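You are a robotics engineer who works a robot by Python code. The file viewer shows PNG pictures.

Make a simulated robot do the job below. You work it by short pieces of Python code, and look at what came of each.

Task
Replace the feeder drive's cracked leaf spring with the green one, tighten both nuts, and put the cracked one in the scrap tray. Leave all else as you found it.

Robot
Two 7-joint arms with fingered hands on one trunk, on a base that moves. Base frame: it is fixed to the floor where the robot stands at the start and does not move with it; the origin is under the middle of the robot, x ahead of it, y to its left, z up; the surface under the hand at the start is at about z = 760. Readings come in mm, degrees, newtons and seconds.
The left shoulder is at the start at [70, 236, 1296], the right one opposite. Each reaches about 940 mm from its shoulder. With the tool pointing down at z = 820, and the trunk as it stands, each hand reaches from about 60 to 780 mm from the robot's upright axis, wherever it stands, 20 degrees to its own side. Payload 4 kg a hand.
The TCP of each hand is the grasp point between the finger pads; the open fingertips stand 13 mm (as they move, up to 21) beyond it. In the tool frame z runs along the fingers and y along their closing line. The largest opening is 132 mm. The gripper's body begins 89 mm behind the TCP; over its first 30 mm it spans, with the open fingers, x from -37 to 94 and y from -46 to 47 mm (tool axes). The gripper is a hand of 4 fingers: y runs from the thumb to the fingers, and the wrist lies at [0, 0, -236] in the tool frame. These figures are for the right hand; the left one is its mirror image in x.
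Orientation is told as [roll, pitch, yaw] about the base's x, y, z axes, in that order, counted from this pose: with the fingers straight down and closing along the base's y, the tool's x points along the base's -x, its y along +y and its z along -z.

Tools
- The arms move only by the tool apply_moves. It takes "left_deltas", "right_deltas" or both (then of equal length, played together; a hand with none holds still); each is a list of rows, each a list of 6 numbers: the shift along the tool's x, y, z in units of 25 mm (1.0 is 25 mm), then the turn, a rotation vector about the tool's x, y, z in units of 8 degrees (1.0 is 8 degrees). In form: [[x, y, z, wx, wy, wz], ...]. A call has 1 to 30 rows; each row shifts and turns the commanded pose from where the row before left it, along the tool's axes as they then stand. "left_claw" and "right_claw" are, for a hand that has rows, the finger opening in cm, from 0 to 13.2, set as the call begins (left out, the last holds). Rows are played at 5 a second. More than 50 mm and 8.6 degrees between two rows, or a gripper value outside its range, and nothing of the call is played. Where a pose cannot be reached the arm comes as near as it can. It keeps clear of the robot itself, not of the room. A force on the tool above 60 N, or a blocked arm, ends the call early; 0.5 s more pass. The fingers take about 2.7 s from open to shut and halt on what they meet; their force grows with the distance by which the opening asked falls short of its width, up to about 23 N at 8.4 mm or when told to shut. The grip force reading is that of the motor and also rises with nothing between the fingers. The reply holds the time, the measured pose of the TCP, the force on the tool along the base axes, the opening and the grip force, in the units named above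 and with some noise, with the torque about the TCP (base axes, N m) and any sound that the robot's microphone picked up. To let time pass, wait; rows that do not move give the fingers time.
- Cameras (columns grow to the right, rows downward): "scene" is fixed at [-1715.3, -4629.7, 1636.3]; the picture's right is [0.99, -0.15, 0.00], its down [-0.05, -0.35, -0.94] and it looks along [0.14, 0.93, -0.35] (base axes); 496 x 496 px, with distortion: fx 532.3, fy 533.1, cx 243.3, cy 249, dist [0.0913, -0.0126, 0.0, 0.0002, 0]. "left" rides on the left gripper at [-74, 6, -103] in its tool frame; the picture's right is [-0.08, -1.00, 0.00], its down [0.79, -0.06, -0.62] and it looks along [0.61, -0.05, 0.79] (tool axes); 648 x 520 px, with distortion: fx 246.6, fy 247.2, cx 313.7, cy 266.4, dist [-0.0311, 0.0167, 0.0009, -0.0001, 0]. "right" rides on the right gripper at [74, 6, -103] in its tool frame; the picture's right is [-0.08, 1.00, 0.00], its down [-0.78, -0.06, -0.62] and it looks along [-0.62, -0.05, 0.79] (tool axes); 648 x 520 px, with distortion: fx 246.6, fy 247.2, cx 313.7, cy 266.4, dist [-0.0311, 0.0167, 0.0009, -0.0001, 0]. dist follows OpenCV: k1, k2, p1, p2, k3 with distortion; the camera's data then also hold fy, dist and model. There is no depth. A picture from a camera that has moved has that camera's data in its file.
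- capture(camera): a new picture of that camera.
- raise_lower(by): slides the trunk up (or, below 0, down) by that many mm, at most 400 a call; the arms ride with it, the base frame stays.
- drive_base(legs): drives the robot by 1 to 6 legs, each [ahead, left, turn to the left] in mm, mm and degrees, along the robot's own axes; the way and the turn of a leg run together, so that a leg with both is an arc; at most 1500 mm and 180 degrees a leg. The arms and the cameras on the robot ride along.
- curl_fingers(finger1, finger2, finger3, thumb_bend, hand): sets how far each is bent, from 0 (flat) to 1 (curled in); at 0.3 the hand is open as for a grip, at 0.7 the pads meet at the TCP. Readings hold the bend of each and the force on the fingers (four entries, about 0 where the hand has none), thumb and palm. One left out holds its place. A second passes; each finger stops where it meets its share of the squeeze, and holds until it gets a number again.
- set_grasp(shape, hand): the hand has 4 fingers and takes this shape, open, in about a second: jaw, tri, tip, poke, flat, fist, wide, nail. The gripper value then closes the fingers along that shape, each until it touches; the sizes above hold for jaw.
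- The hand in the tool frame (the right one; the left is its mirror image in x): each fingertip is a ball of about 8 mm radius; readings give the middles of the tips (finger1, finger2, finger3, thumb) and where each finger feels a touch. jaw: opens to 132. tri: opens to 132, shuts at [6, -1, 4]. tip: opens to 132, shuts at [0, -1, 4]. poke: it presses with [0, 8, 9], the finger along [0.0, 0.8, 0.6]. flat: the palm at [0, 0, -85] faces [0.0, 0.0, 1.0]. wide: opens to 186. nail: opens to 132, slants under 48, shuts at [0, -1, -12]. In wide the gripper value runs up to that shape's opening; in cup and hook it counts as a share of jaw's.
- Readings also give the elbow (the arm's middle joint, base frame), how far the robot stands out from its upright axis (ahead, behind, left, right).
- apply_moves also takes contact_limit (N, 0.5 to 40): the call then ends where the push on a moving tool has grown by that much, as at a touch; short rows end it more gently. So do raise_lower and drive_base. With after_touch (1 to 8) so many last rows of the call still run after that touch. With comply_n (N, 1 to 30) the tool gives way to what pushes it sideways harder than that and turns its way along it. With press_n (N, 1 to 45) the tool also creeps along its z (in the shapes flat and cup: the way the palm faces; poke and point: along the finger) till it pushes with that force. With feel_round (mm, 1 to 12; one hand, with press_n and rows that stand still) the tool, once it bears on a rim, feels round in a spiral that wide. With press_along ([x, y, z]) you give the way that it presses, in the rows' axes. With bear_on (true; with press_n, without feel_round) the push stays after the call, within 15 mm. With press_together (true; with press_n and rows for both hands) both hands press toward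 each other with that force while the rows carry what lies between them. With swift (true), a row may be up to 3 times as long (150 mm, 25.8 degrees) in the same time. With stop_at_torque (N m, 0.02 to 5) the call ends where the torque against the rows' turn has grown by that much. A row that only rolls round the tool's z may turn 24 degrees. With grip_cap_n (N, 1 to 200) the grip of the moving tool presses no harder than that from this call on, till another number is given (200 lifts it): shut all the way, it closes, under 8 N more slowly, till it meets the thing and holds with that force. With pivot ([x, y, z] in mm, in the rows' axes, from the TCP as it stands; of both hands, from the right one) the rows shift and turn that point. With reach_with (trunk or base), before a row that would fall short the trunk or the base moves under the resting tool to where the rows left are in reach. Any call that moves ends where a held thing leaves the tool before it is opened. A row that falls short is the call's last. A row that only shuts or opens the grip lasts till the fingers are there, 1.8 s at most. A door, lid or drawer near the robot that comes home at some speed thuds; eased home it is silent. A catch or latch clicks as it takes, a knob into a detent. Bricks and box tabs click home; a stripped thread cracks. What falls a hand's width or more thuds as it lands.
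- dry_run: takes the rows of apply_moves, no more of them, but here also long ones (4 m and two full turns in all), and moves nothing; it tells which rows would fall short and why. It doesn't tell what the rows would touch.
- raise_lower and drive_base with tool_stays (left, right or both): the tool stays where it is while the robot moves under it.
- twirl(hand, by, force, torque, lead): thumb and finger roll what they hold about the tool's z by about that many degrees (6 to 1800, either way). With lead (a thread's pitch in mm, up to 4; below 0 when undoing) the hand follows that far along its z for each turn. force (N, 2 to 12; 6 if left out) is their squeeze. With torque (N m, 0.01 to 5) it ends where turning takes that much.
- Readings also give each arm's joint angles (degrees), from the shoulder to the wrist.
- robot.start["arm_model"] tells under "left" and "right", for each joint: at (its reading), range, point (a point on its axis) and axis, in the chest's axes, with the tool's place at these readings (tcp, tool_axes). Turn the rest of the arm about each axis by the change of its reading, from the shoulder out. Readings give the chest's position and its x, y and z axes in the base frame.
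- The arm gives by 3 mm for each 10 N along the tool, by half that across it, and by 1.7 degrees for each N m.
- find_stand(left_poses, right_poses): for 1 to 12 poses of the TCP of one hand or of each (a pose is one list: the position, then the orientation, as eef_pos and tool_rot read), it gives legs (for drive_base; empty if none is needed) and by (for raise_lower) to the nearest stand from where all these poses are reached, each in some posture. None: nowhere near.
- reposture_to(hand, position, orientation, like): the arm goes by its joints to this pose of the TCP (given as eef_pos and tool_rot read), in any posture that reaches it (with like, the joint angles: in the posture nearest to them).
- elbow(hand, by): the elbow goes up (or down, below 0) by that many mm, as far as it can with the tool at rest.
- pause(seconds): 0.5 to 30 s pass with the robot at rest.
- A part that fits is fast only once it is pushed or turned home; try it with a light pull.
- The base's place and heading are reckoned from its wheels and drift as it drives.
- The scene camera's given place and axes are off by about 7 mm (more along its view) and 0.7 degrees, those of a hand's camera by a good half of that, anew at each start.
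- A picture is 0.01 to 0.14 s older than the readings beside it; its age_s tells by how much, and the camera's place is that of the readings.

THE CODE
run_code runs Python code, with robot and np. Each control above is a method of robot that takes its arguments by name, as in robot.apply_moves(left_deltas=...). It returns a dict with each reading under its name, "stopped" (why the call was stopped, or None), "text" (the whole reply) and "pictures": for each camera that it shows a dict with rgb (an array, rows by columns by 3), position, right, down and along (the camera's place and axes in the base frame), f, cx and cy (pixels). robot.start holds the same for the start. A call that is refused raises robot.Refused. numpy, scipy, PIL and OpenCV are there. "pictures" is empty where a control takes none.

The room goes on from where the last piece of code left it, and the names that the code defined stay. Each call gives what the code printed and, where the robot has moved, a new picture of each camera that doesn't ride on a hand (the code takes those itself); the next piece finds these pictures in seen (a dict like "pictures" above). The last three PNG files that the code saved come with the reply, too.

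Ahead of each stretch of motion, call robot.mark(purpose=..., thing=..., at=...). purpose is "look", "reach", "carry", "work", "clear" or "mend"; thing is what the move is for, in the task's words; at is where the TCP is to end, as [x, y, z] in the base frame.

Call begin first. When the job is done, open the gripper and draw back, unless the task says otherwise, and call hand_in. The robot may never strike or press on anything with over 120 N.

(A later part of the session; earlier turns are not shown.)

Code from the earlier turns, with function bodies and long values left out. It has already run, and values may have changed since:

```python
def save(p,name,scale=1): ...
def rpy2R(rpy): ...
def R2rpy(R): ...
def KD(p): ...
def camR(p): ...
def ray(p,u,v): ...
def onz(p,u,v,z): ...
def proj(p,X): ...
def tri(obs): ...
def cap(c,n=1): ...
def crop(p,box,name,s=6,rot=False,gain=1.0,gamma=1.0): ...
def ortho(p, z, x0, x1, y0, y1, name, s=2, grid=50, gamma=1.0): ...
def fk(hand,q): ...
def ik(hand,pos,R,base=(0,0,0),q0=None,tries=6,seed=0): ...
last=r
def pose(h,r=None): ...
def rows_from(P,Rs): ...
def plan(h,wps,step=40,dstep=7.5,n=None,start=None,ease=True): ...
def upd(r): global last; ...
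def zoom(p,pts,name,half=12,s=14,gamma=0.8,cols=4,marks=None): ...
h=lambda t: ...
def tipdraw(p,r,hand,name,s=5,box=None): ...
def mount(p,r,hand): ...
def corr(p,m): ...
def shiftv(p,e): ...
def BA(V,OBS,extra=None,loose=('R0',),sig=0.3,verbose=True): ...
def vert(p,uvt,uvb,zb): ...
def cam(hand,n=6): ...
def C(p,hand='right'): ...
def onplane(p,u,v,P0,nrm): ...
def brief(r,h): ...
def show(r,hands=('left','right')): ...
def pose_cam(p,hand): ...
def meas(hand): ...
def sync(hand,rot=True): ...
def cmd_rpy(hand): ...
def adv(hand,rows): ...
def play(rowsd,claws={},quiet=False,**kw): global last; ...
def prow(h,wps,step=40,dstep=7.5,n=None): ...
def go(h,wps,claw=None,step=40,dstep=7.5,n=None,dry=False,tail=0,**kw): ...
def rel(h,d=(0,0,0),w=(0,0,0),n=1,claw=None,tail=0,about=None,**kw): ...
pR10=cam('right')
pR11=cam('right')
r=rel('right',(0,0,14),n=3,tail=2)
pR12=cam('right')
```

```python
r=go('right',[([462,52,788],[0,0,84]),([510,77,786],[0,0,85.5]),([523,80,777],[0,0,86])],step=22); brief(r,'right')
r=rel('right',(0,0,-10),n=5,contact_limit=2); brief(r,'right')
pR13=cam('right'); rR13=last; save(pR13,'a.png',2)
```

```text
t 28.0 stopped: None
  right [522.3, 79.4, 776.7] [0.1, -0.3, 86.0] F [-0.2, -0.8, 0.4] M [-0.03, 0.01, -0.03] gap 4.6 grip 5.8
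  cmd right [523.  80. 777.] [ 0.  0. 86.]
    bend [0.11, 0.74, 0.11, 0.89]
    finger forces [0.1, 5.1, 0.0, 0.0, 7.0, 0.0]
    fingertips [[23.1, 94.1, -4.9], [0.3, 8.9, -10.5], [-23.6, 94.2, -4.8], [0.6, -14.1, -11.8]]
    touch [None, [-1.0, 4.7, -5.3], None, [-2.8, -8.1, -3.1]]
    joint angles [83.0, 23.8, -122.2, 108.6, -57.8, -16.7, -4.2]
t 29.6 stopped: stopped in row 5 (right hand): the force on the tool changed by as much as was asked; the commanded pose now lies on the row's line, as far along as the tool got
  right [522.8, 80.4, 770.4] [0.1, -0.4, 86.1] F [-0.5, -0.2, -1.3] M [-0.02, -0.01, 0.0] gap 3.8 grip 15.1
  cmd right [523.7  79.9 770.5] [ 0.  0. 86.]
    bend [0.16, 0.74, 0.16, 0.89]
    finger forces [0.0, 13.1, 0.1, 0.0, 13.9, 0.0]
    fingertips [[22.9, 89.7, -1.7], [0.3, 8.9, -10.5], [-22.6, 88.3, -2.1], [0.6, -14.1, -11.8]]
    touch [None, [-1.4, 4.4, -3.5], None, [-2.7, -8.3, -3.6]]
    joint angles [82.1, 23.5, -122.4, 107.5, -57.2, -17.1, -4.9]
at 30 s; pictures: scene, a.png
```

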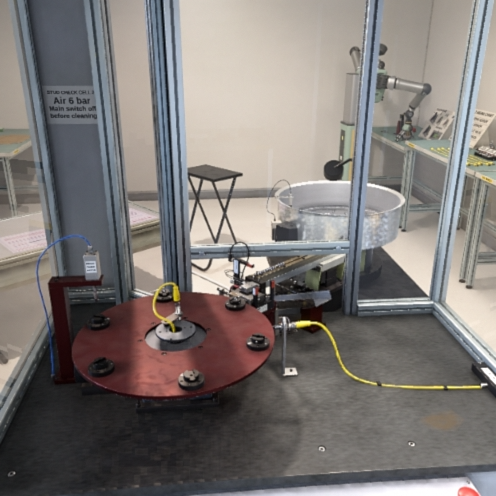

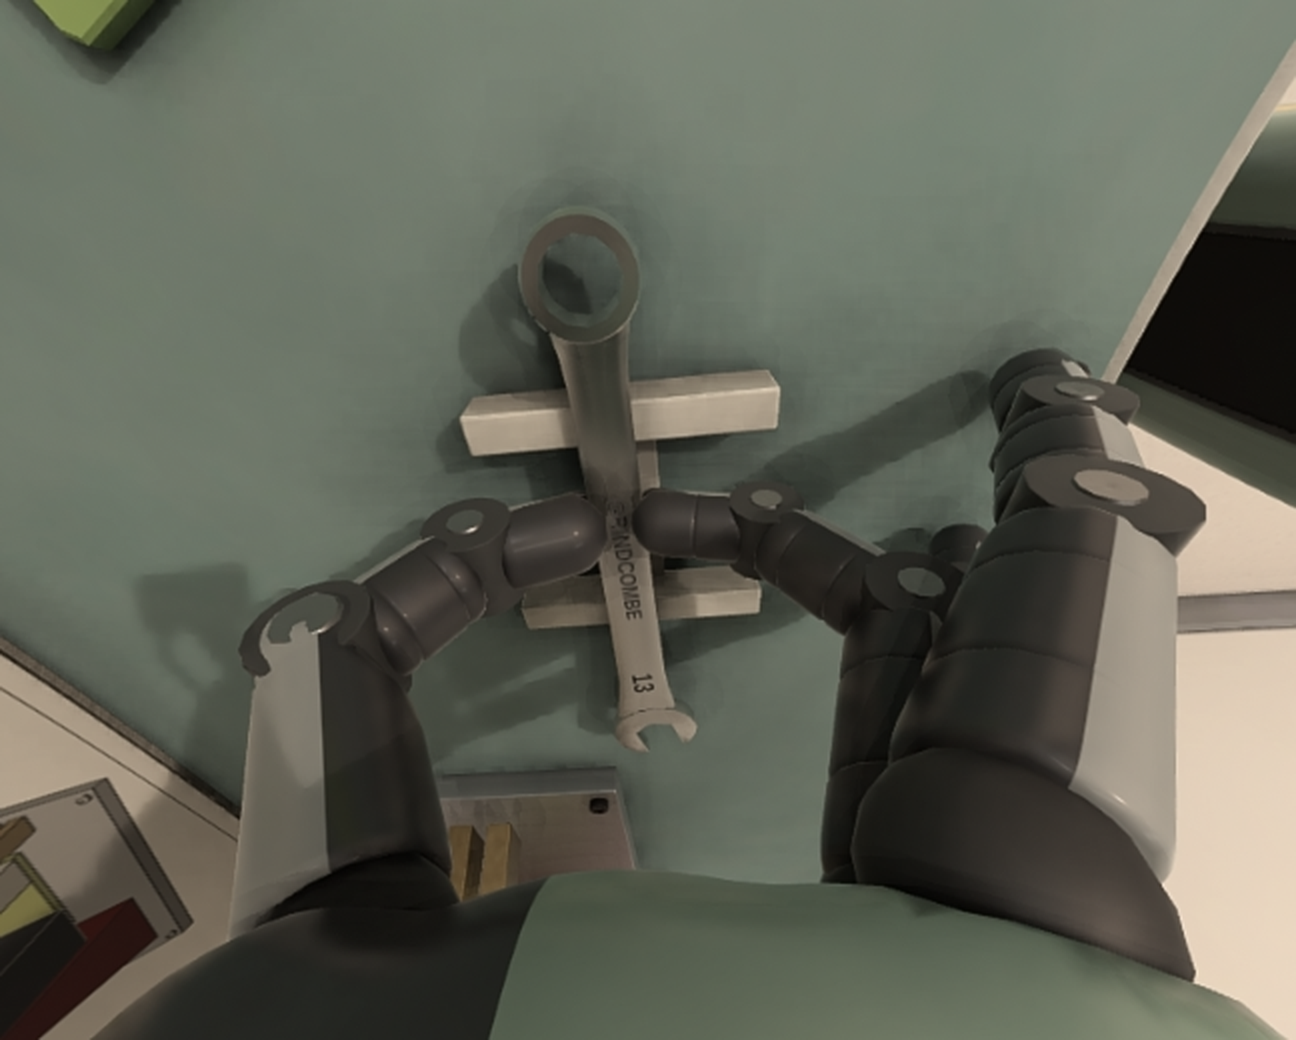

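```python
robot.mark(purpose='reach',thing='wrench',at=[524,101,776])
r=play({'right':[[0]*6]},{'right':2.6})
r=go('right',[([523.7,82,782],[0,0,86]),([524.5,100,797],[0,0,85.5])],step=14)
last=robot.set_grasp(shape='tri',hand='right'); show(last,['right']); brief(last,'right')
r=play({'right':[[0]*6]},{'right':3.0}); brief(r,'right')
pR14=cam('right'); rR14=last; save(pR14,'a.png',2)
ortho(C(pR14),776,470,570,0,200,'c.png',7,grid=10)
```

```text
t 31.1 stopped: None
  right [522.8, 80.4, 770.6] [0.1, -0.4, 86.1] F [0.1, 0.3, 0.0] M [-0.03, 0.01, 0.05] gap 24.9 grip 0.0
  > left_mean force: [-0.11, -0.09, 0.03]
  > right_mean force: [-0.12, -0.15, -0.1]
  cmd right [523.7  79.9 770.5] [ 0.  0. 86.]
t 32.5 stopped: None
  right [525.4, 100.8, 797.1] [0.1, -0.4, 85.5] F [0.2, 0.3, 0.0] M [-0.02, -0.03, 0.04] gap 25.2 grip 0.1
  cmd right [524.5 100.  797. ] [ 0.   0.  85.5]
t 33.4 stopped: None
  right [525.1, 100.9, 796.7] [0.2, -0.4, 85.6] F [-0.6, -0.1, 0.2] M [-0.01, 0.01, 0.01] gap 130.3 grip 0.0
    bend [0.27, 0.32, 0.01, 0.32]
    finger forces [0.1, 0.2, 0.1, 0.0, 0.0, 0.0]
    fingertips [[23.4, 74.4, 6.6], [-0.4, 70.3, 5.6], [-22.3, 103.4, -12.0], [0.4, -73.8, 4.9]]
    joint angles [84.1, 21.5, -119.7, 109.1, -60.7, -15.2, -0.3]
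t 36.3 stopped: None
  right [525.2, 100.9, 796.7] [0.1, -0.4, 85.5] F [0.2, -0.1, -0.3] M [-0.02, -0.02, 0.01] gap 29.7 grip 0.0
  > left_mean force: [0.13, 0.09, -0.09]
  > right_mean force: [0.05, -0.09, 0.1]
  cmd right [524.5 100.  797. ] [ 0.   0.  85.5]
    bend [0.63, 0.63, 0.06, 0.61]
    finger forces [0.0, 0.0, 0.0, 0.0, 0.0, 0.0]
    fingertips [[23.3, 20.9, 5.0], [-0.2, 21.1, 3.9], [-22.8, 96.9, -6.4], [-0.2, -22.9, 3.5]]
    joint angles [84.1, 21.5, -119.7, 109.1, -60.8, -15.2, -0.3]
at 36 s; pictures: scene, a.png, c.png
```

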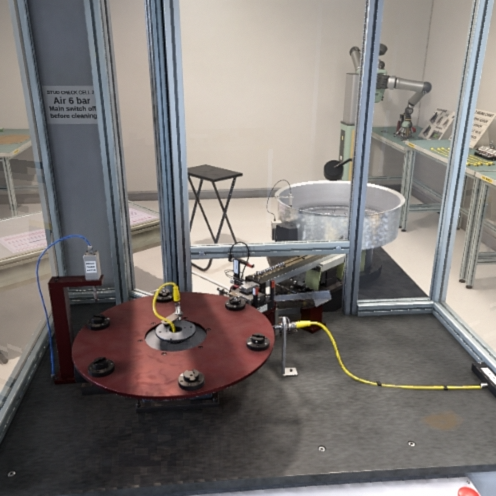

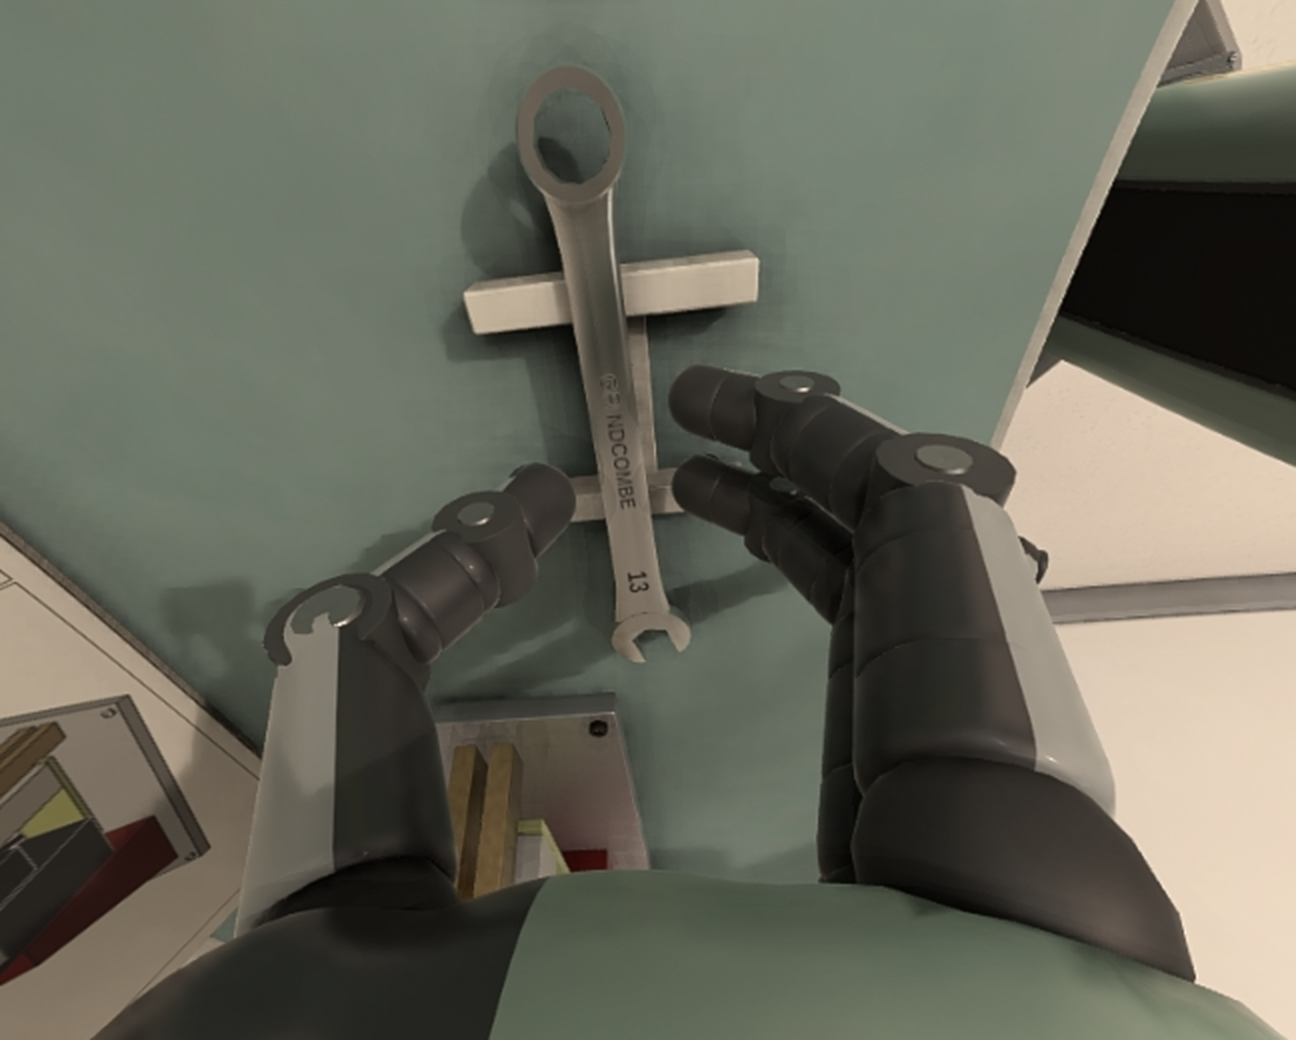

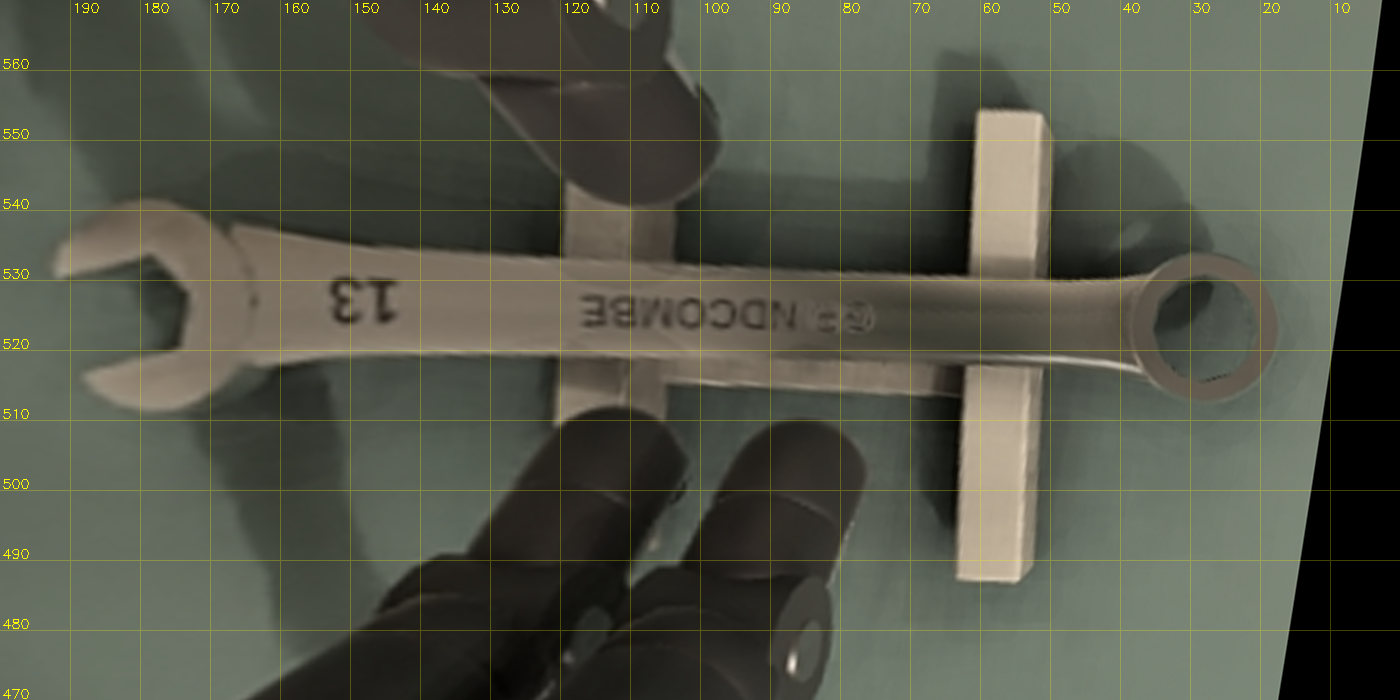

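```python
robot.mark(purpose='reach',thing='wrench',at=[525,77,777.5])
last=robot.curl_fingers(finger1=0.42,finger3=0.42,hand='right'); show(last,['right']); brief(last,'right')
```

```text
t 37.6 stopped: None
  right [525.2, 100.9, 796.7] [0.1, -0.4, 85.5] F [0.8, 0.6, 0.8] M [-0.01, 0.01, -0.02] gap 66.9 grip 0.1
  > left_mean force: [-0.01, -0.03, -0.05]
  > right_mean force: [-0.13, 0.29, 0.01]
    bend [0.42, 0.61, 0.23, 0.61]
    finger forces [0.0, 0.0, 0.1, 0.1, 0.1, 0.1]
    fingertips [[22.2, 53.7, 4.8], [-0.3, 22.6, 4.5], [-22.9, 81.2, 3.4], [0.1, -23.4, 3.6]]
    joint angles [84.1, 21.5, -119.7, 109.1, -60.8, -15.2, -0.3]
at 38 s; pictures: scene
```

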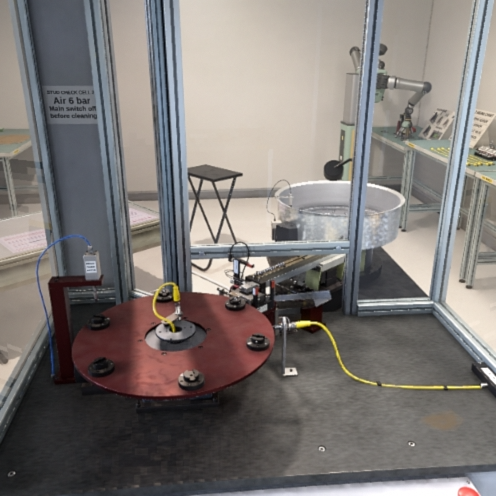

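```python
r=go('right',[([525.3,80,790],[0,0,87.8]),([525.2,77.5,783],[0,0,88.2])],step=12); brief(r,'right')
r=rel('right',(0,0,-5.5),n=3,contact_limit=3); brief(r,'right')
pR15=cam('right'); rR15=last; save(pR15,'a.png',2)
crop(pR15,(220,150,420,390),'b.png',5,gamma=0.7)
```

```text
t 38.9 stopped: None
  right [524.5, 78.3, 783.0] [0.3, -0.2, 88.2] F [-0.4, 0.6, 0.6] M [-0.02, 0.04, 0.01] gap 67.1 grip 0.0
  cmd right [525.2  77.5 783. ] [ 0.   0.  88.2]
    bend [0.42, 0.61, 0.37, 0.61]
    finger forces [0.1, 0.0, 0.1, 0.0, 0.0, 0.1]
    fingertips [[22.2, 53.7, 4.8], [-0.3, 22.6, 4.5], [-22.9, 62.1, 6.1], [0.1, -23.4, 3.6]]
    joint angles [83.4, 24.3, -121.5, 108.9, -58.7, -16.1, -6.4]
t 39.8 stopped: None
  right [524.4, 77.8, 776.2] [0.3, -0.2, 88.2] F [0.3, 0.2, -0.1] M [0.01, 0.01, 0.02] gap 67.1 grip 0.1
  cmd right [525.2  77.5 777.5] [ 0.   0.  88.2]
    bend [0.42, 0.61, 0.42, 0.61]
    finger forces [0.0, 0.0, 0.1, 0.0, 0.1, 0.1]
    fingertips [[22.2, 53.7, 4.8], [-0.3, 22.6, 4.5], [-23.2, 55.2, 4.9], [0.1, -23.4, 3.6]]
    joint angles [82.8, 24.2, -121.7, 108.1, -58.2, -16.4, -7.0]
at 40 s; pictures: scene, a.png, b.png
```

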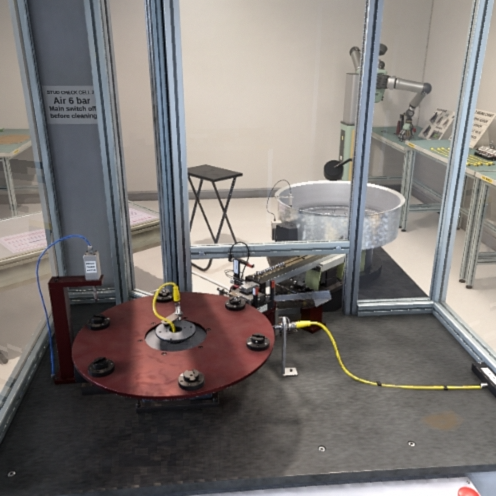

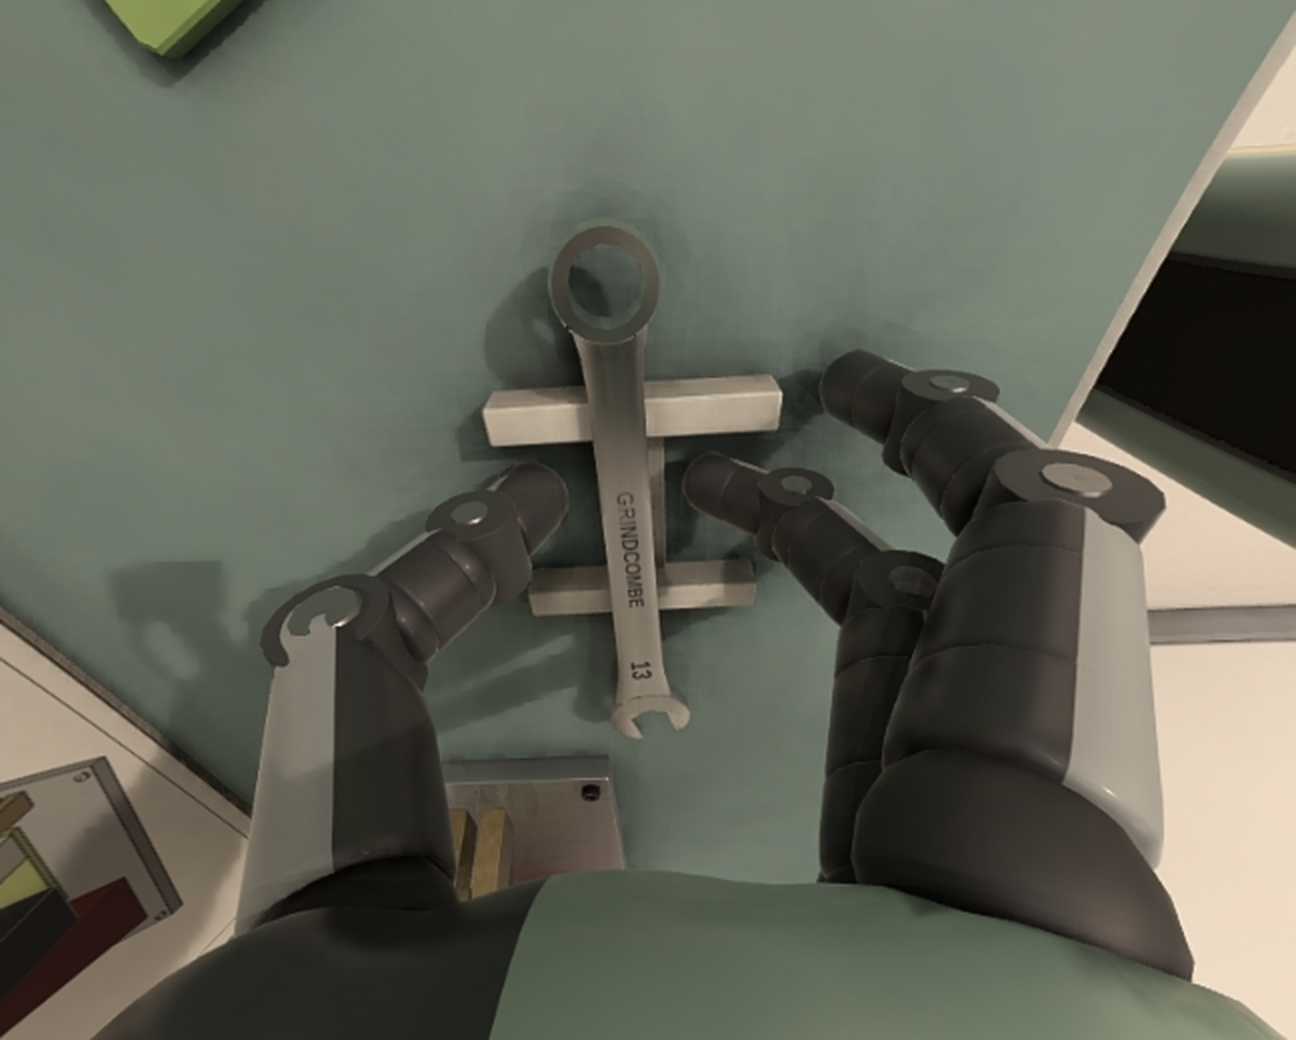

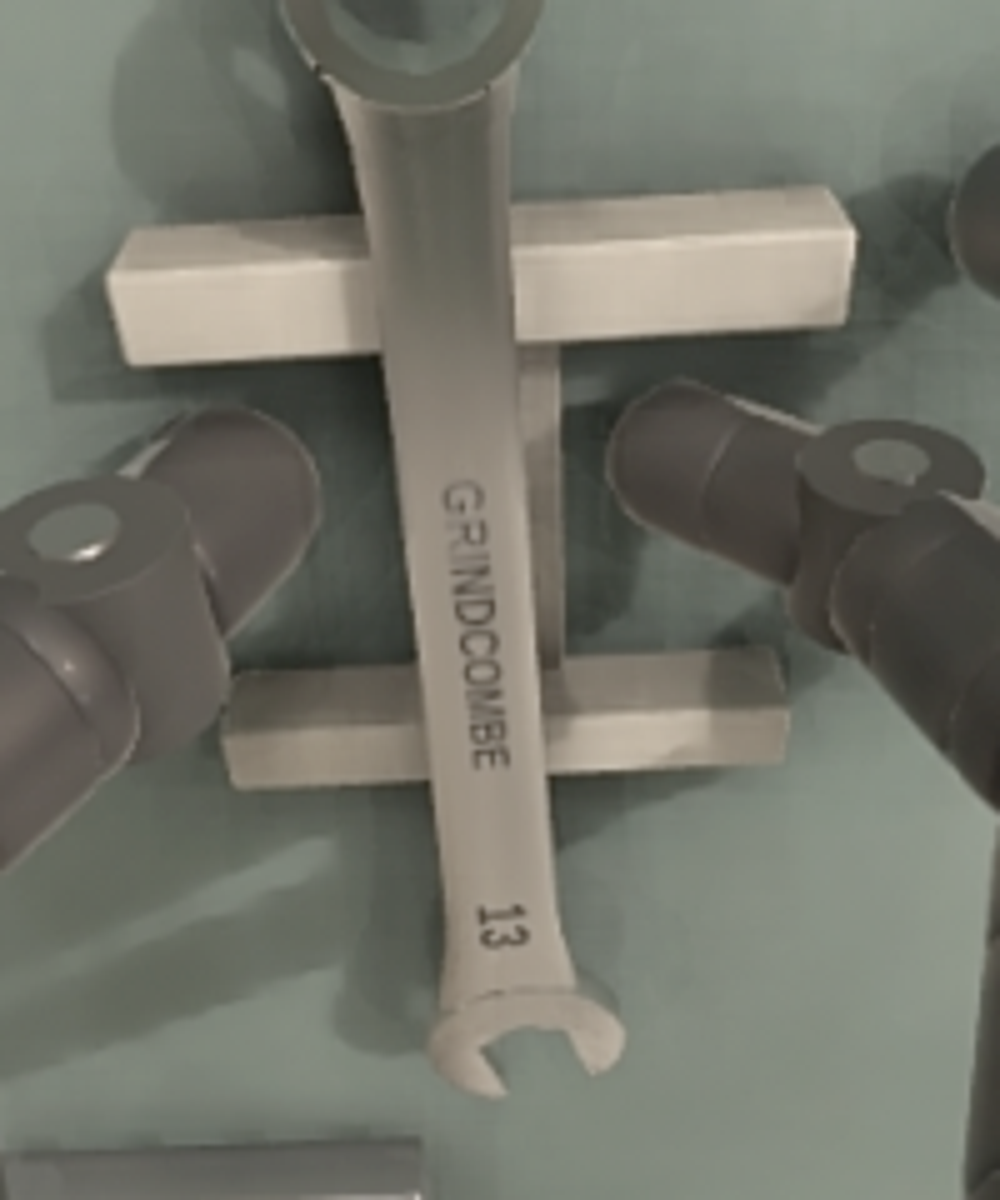

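```python
last=robot.curl_fingers(finger2=0.8,thumb_bend=0.8,hand='right'); show(last,['right']); brief(last,'right')
pR16=cam('right'); rR16=last
crop(pR16,(220,100,420,390),'b.png',4,gamma=0.7)
```

```text
t 41.0 stopped: None
  right [524.5, 78.0, 776.4] [0.3, -0.2, 88.2] F [0.1, -0.1, -0.5] M [0.01, -0.01, -0.01] gap 45.7 grip 13.8
  > left_mean force: [0.18, 0.01, -0.09]
  > right_mean force: [0.05, 0.09, 0.36]
    bend [0.42, 0.61, 0.42, 0.74]
    finger forces [0.0, 13.3, 0.1, 0.1, 13.5, 0.0]
    fingertips [[22.2, 53.7, 4.8], [-0.3, 22.6, 4.5], [-23.2, 55.2, 4.9], [-0.2, -0.9, -0.8]]
    touch [None, [-0.3, 18.1, 3.1], None, [0.6, 5.1, 0.7]]
    joint angles [82.8, 24.2, -121.7, 108.2, -58.2, -16.4, -6.9]
at 41 s; pictures: scene, b.png
```

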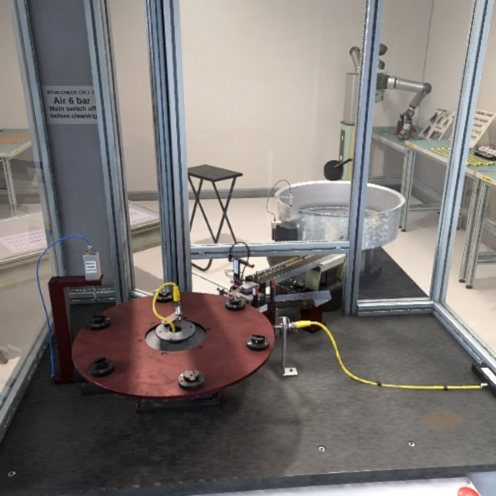

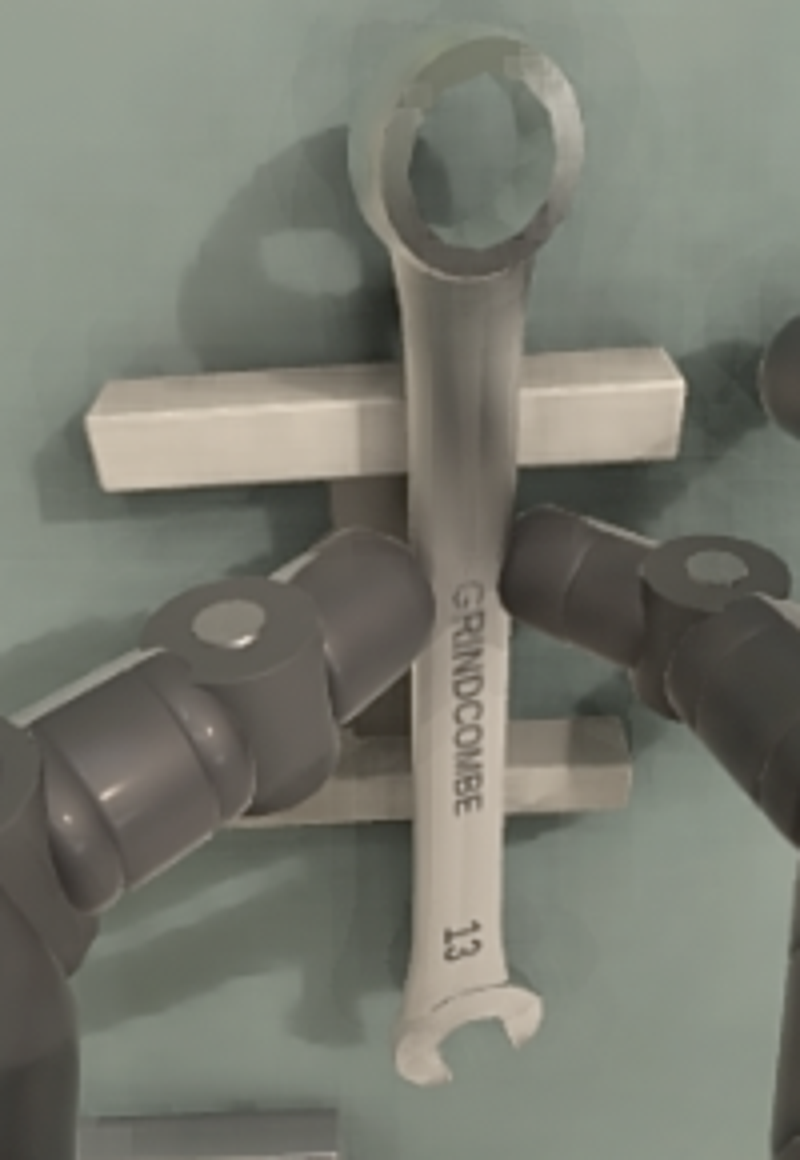

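```python
robot.mark(purpose='mend',thing='wrench',at=[515,77.5,778])
last=robot.curl_fingers(thumb_bend=0.64,hand='right'); show(last,['right']); brief(last,'right')
pR16=cam('right'); rR16=last
crop(pR16,(220,100,420,390),'b.png',4,gamma=0.7)
ortho(C(pR16),776.5,470,570,0,200,'c.png',7,grid=10)
```

```text
t 42.2 stopped: None
  right [524.4, 78.0, 776.5] [0.3, -0.2, 88.2] F [0.3, 0.1, 0.3] M [-0.03, -0.01, 0.01] gap 60.4 grip 0.0
  > left_mean force: [0.17, -0.14, 0.07]
  > right_mean force: [0.12, -0.01, 0.12]
    bend [0.42, 0.61, 0.42, 0.64]
    finger forces [0.0, 0.2, 0.0, 0.0, 0.0, 0.0]
    fingertips [[22.2, 53.7, 4.8], [-0.3, 22.6, 4.5], [-23.2, 55.2, 4.9], [0.7, -17.1, 1.6]]
    joint angles [82.8, 24.2, -121.7, 108.2, -58.2, -16.4, -7.0]
at 42 s; pictures: scene, b.png, c.png
```

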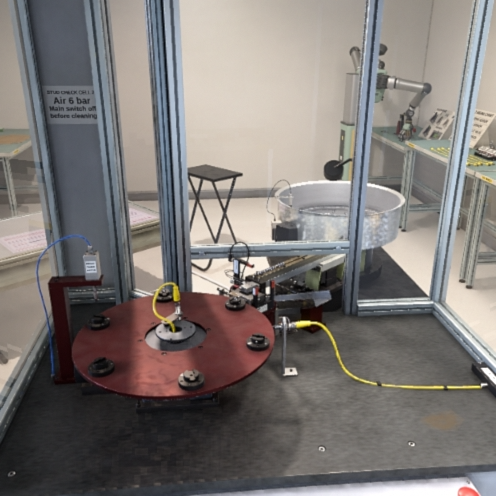

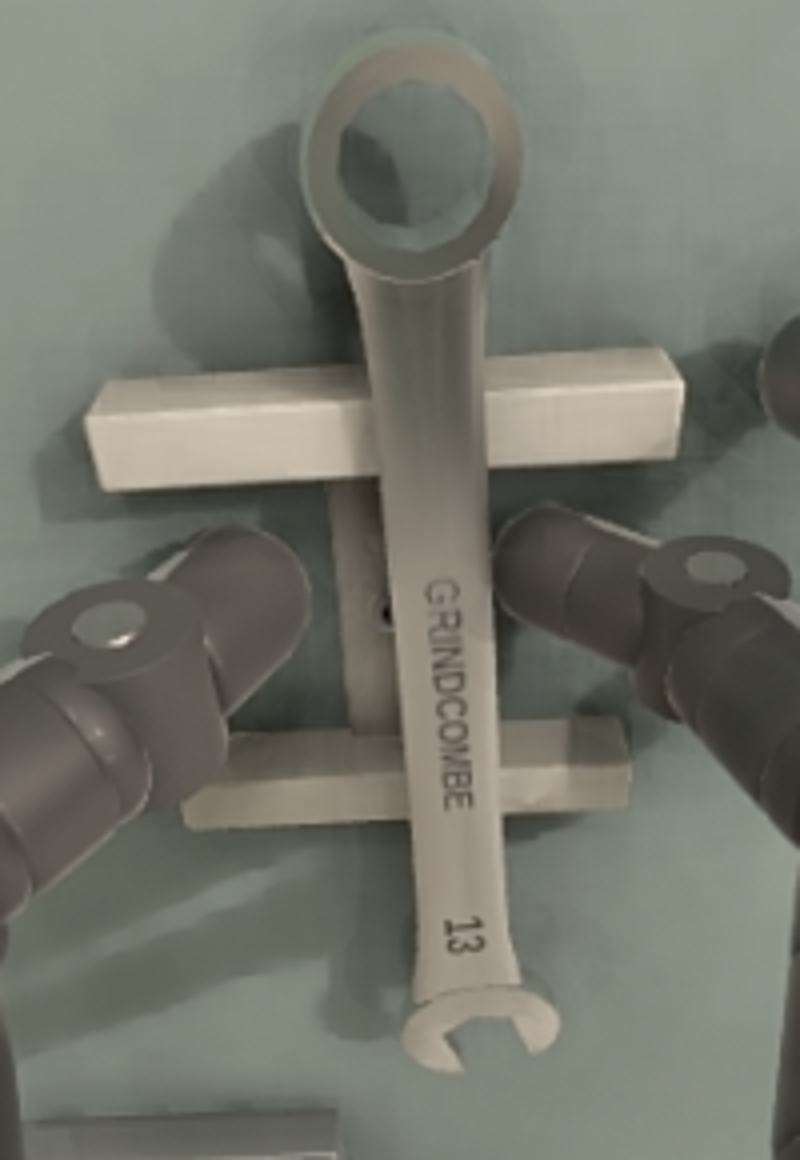

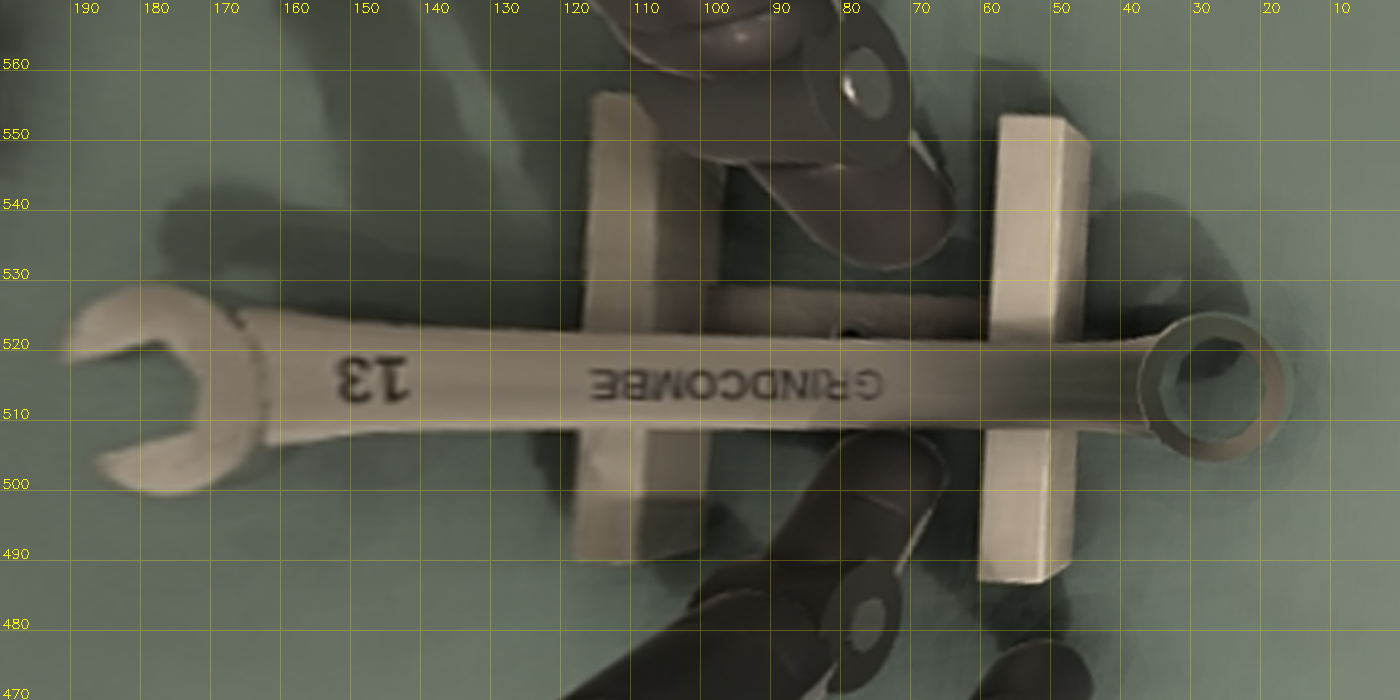

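```python
robot.mark(purpose='reach',thing='wrench',at=[516,77.5,777.3])
r=go('right',[([516,77.5,777.3],[0,0,89.4])],step=5); brief(r,'right')
last=robot.curl_fingers(finger2=0.8,hand='right'); show(last,['right']); brief(last,'right')
pR16=cam('right'); rR16=last
crop(pR16,(220,100,420,390),'b.png',4,gamma=0.7)
```

```text
t 43.1 stopped: None
  right [514.5, 77.9, 776.6] [0.0, -0.2, 89.4] F [-0.3, 0.3, -1.1] M [-0.03, -0.05, -0.02] gap 61.9 grip 0.0
  cmd right [516.   77.5 777.3] [ 0.   0.  89.4]
    bend [0.42, 0.61, 0.42, 0.64]
    finger forces [0.0, 0.1, 0.0, 0.0, 0.1, 0.0]
    fingertips [[22.2, 53.7, 4.8], [-0.3, 22.6, 4.5], [-23.2, 55.2, 4.9], [-0.3, -17.9, 2.5]]
    joint angles [82.6, 24.1, -122.0, 109.7, -58.4, -17.6, -6.8]
t 44.4 stopped: None
  right [515.0, 78.0, 777.1] [0.0, -0.2, 89.4] F [-0.1, -0.1, 0.6] M [-0.01, 0.02, 0.01] gap 65.2 grip 0.9
  > left_mean force: [-0.32, 0.04, 0.04]
  > right_mean force: [-0.29, 0.02, -0.01]
    bend [0.42, 0.77, 0.42, 0.63]
    finger forces [0.0, 0.4, 0.0, 0.1, 0.5, 0.1]
    fingertips [[22.2, 53.7, 4.8], [0.2, -1.8, -7.3], [-23.2, 55.2, 4.9], [-0.5, -21.9, 4.4]]
    touch [None, [-0.1, -9.0, -6.0], None, [-0.2, -14.1, 3.3]]
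    joint angles [82.7, 24.2, -122.0, 109.7, -58.4, -17.6, -6.8]
at 44 s; pictures: scene, b.png
```

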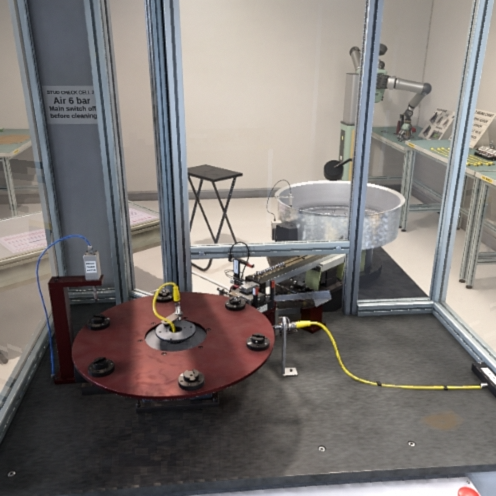

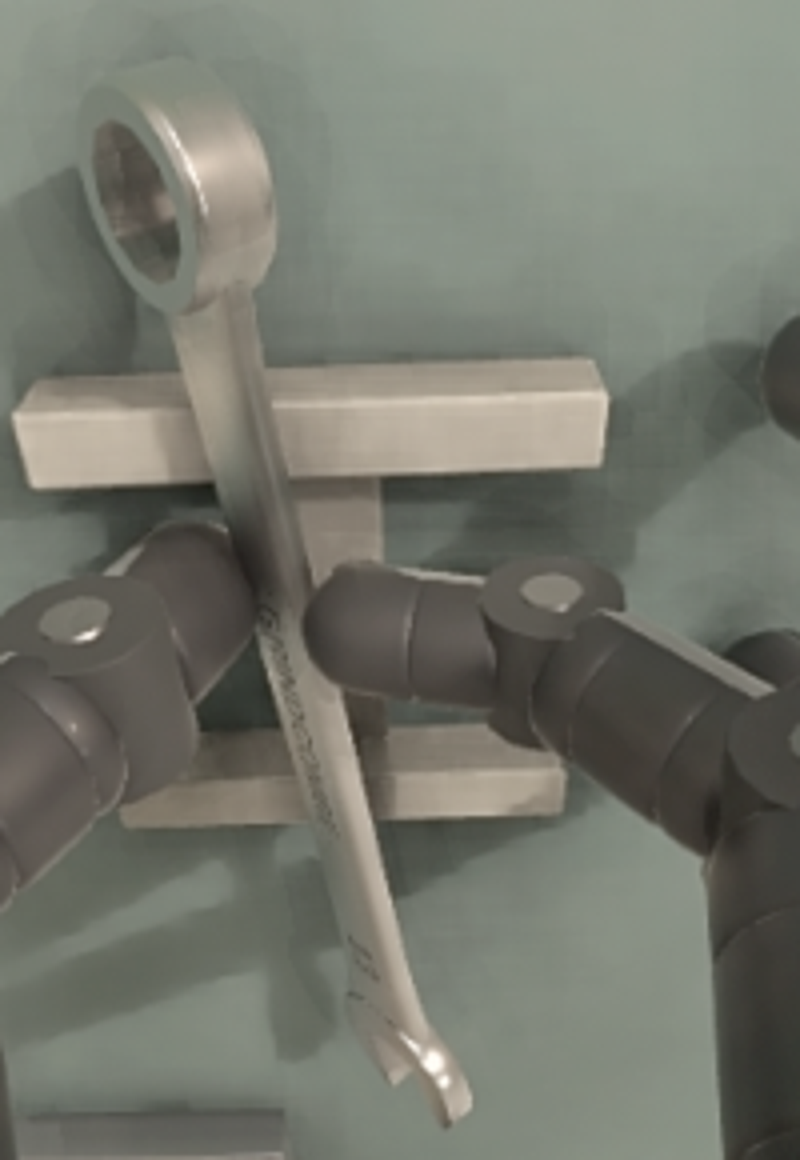

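```python
robot.mark(purpose='mend',thing='wrench',at=[516,77.5,777.3])
last=robot.curl_fingers(finger2=0.63,hand='right'); show(last,['right']); brief(last,'right')
pR16=cam('right'); rR16=last
crop(pR16,(220,100,420,390),'b.png',4,gamma=0.7)
ortho(C(pR16),776.5,470,570,0,200,'c.png',7,grid=10)
```

```text
t 45.7 stopped: None
  right [514.9, 77.8, 776.7] [0.1, -0.2, 89.4] F [-0.1, 1.5, -0.2] M [0.0, 0.0, 0.03] gap 62.8 grip 0.1
  > left_mean force: [-0.09, 0.19, -0.25]
  > right_mean force: [-0.05, -0.17, -0.22]
    bend [0.42, 0.63, 0.42, 0.64]
    finger forces [0.0, 0.0, 0.0, 0.0, 0.0, 0.0]
    fingertips [[22.2, 53.7, 4.8], [0.3, 20.4, 3.9], [-23.2, 55.2, 4.9], [0.2, -19.9, 4.6]]
    joint angles [82.6, 24.2, -122.0, 109.7, -58.4, -17.6, -6.8]
at 46 s; pictures: scene, b.png, c.png
```

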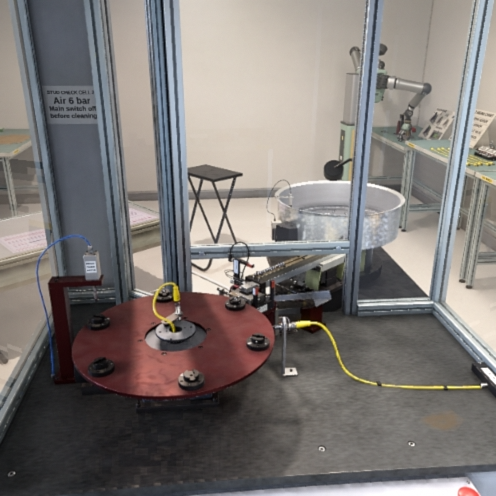

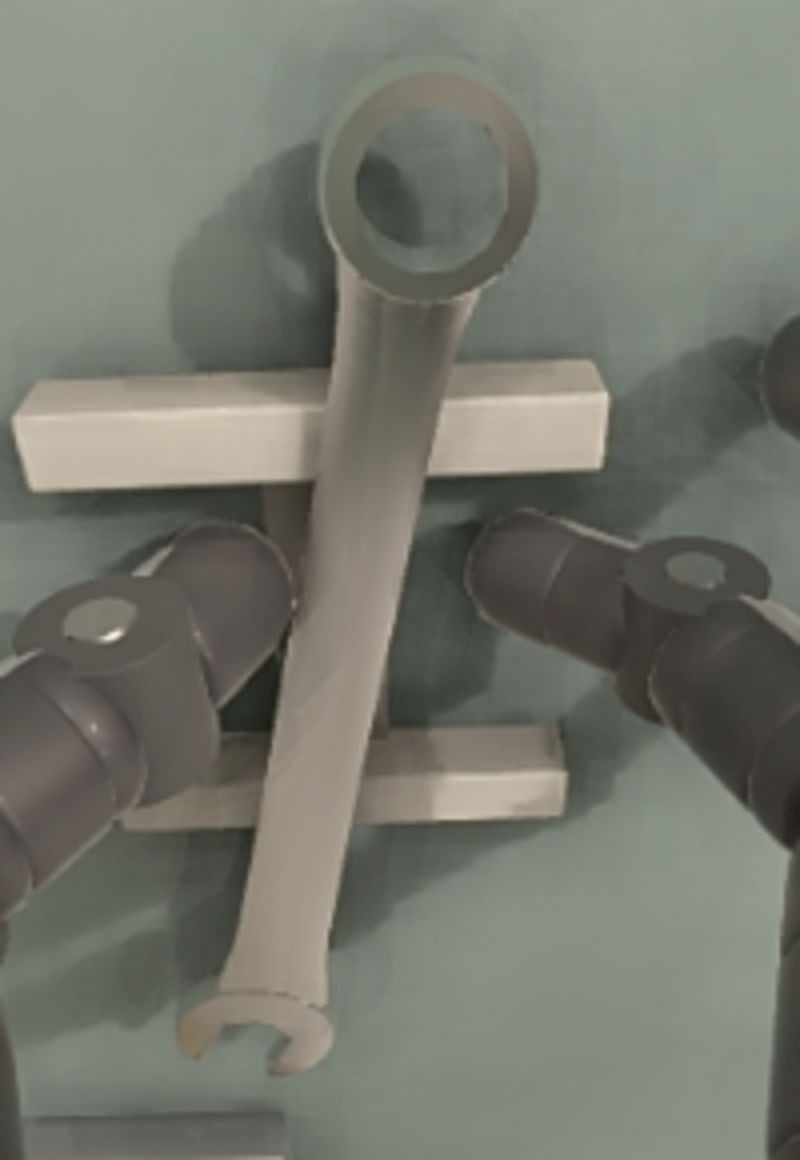

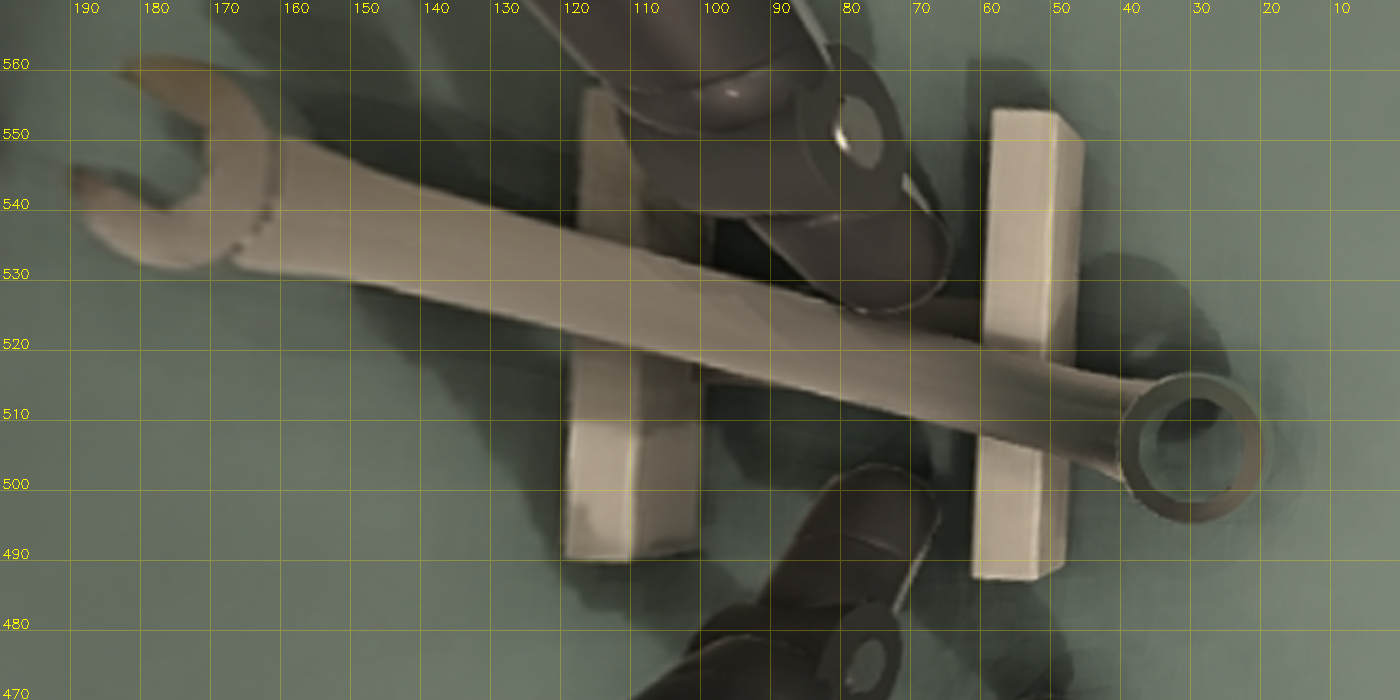

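```python
robot.mark(purpose='mend',thing='wrench',at=[518,82,777.3])
r=go('right',[([518,82,777.3],[0,0,77])],step=5,dstep=4); brief(r,'right')
last=robot.curl_fingers(finger2=0.8,hand='right'); show(last,['right']); brief(last,'right')
pR16=cam('right',1); rR16=last
crop(pR16,(220,100,420,390),'b.png',4,gamma=0.7)
```

```text
t 47.2 stopped: None
  right [518.7, 83.5, 776.1] [0.4, -0.2, 77.0] F [-0.2, -0.4, 0.1] M [-0.03, 0.01, 0.0] gap 62.7 grip 0.1
  cmd right [518.   82.  777.3] [ 0.  0. 77.]
    bend [0.42, 0.63, 0.42, 0.64]
    finger forces [0.1, 0.0, 0.1, 0.0, 0.1, 0.0]
    fingertips [[22.2, 53.7, 4.8], [0.2, 19.1, 5.0], [-23.2, 55.2, 4.9], [0.2, -19.9, 4.6]]
    joint angles [81.8, 23.8, -120.7, 108.7, -59.2, -17.4, 5.1]
t 48.4 stopped: None
  right [518.8, 83.3, 776.0] [0.4, -0.2, 77.0] F [0.4, -0.1, -0.5] M [-0.03, 0.0, -0.02] gap 61.3 grip 6.4
  > left_mean force: [-0.11, -0.01, 0.11]
  > right_mean force: [-0.02, -0.06, -0.1]
    bend [0.42, 0.78, 0.42, 0.65]
    finger forces [0.1, 6.3, 0.0, 0.0, 6.6, 0.0]
    fingertips [[22.2, 53.7, 4.8], [0.1, -3.8, -6.4], [-23.2, 55.2, 4.9], [-0.7, -17.8, 4.5]]
    touch [None, [-0.2, -9.9, -3.9], None, [-1.5, -14.2, -2.5]]
    joint angles [81.8, 23.8, -120.8, 108.7, -59.2, -17.4, 5.1]
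at 48 s; pictures: scene, b.png
```

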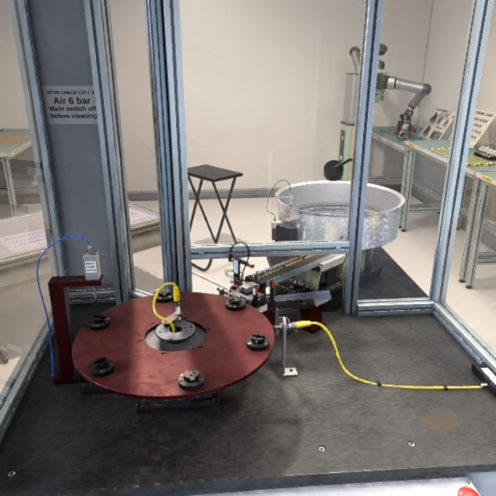

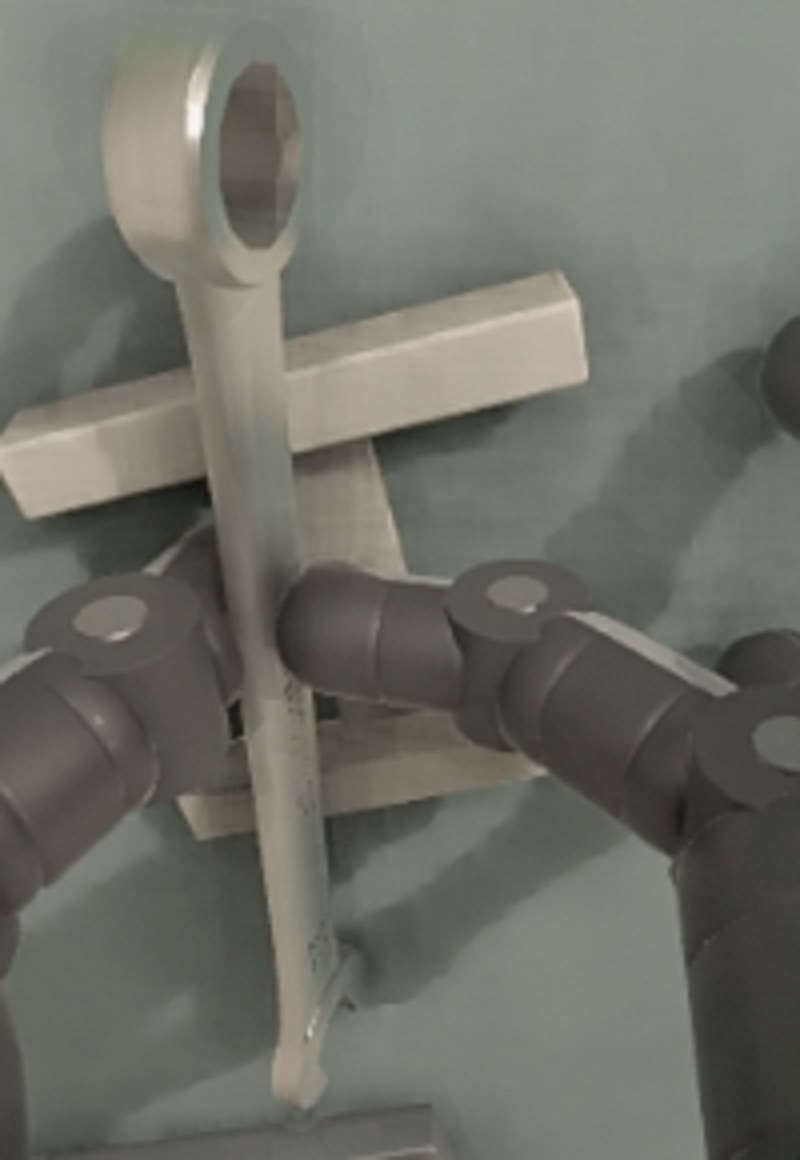

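```python
last=robot.curl_fingers(finger2=0.63,hand='right'); show(last,['right']); brief(last,'right')
pR16=cam('right'); rR16=last
crop(pR16,(220,100,420,390),'b.png',4,gamma=0.7)
ortho(C(pR16),776.5,470,570,0,200,'c.png',7,grid=10)
```

```text
t 49.4 stopped: None
  right [518.7, 83.4, 776.2] [0.4, -0.3, 77.2] F [0.6, 0.1, 0.6] M [-0.04, -0.01, 0.02] gap 61.7 grip 0.0
  > left_mean force: [-0.03, 0.05, 0.0]
  > right_mean force: [0.06, -0.19, 0.02]
    bend [0.42, 0.63, 0.42, 0.64]
    finger forces [0.0, 0.0, 0.0, 0.0, 0.0, 0.0]
    fingertips [[22.2, 53.7, 4.8], [0.1, 19.9, 5.0], [-23.2, 55.2, 4.9], [0.0, -18.7, 2.8]]
    joint angles [81.8, 23.8, -120.7, 108.7, -59.2, -17.4, 5.1]
at 49 s; pictures: scene, b.png, c.png
```

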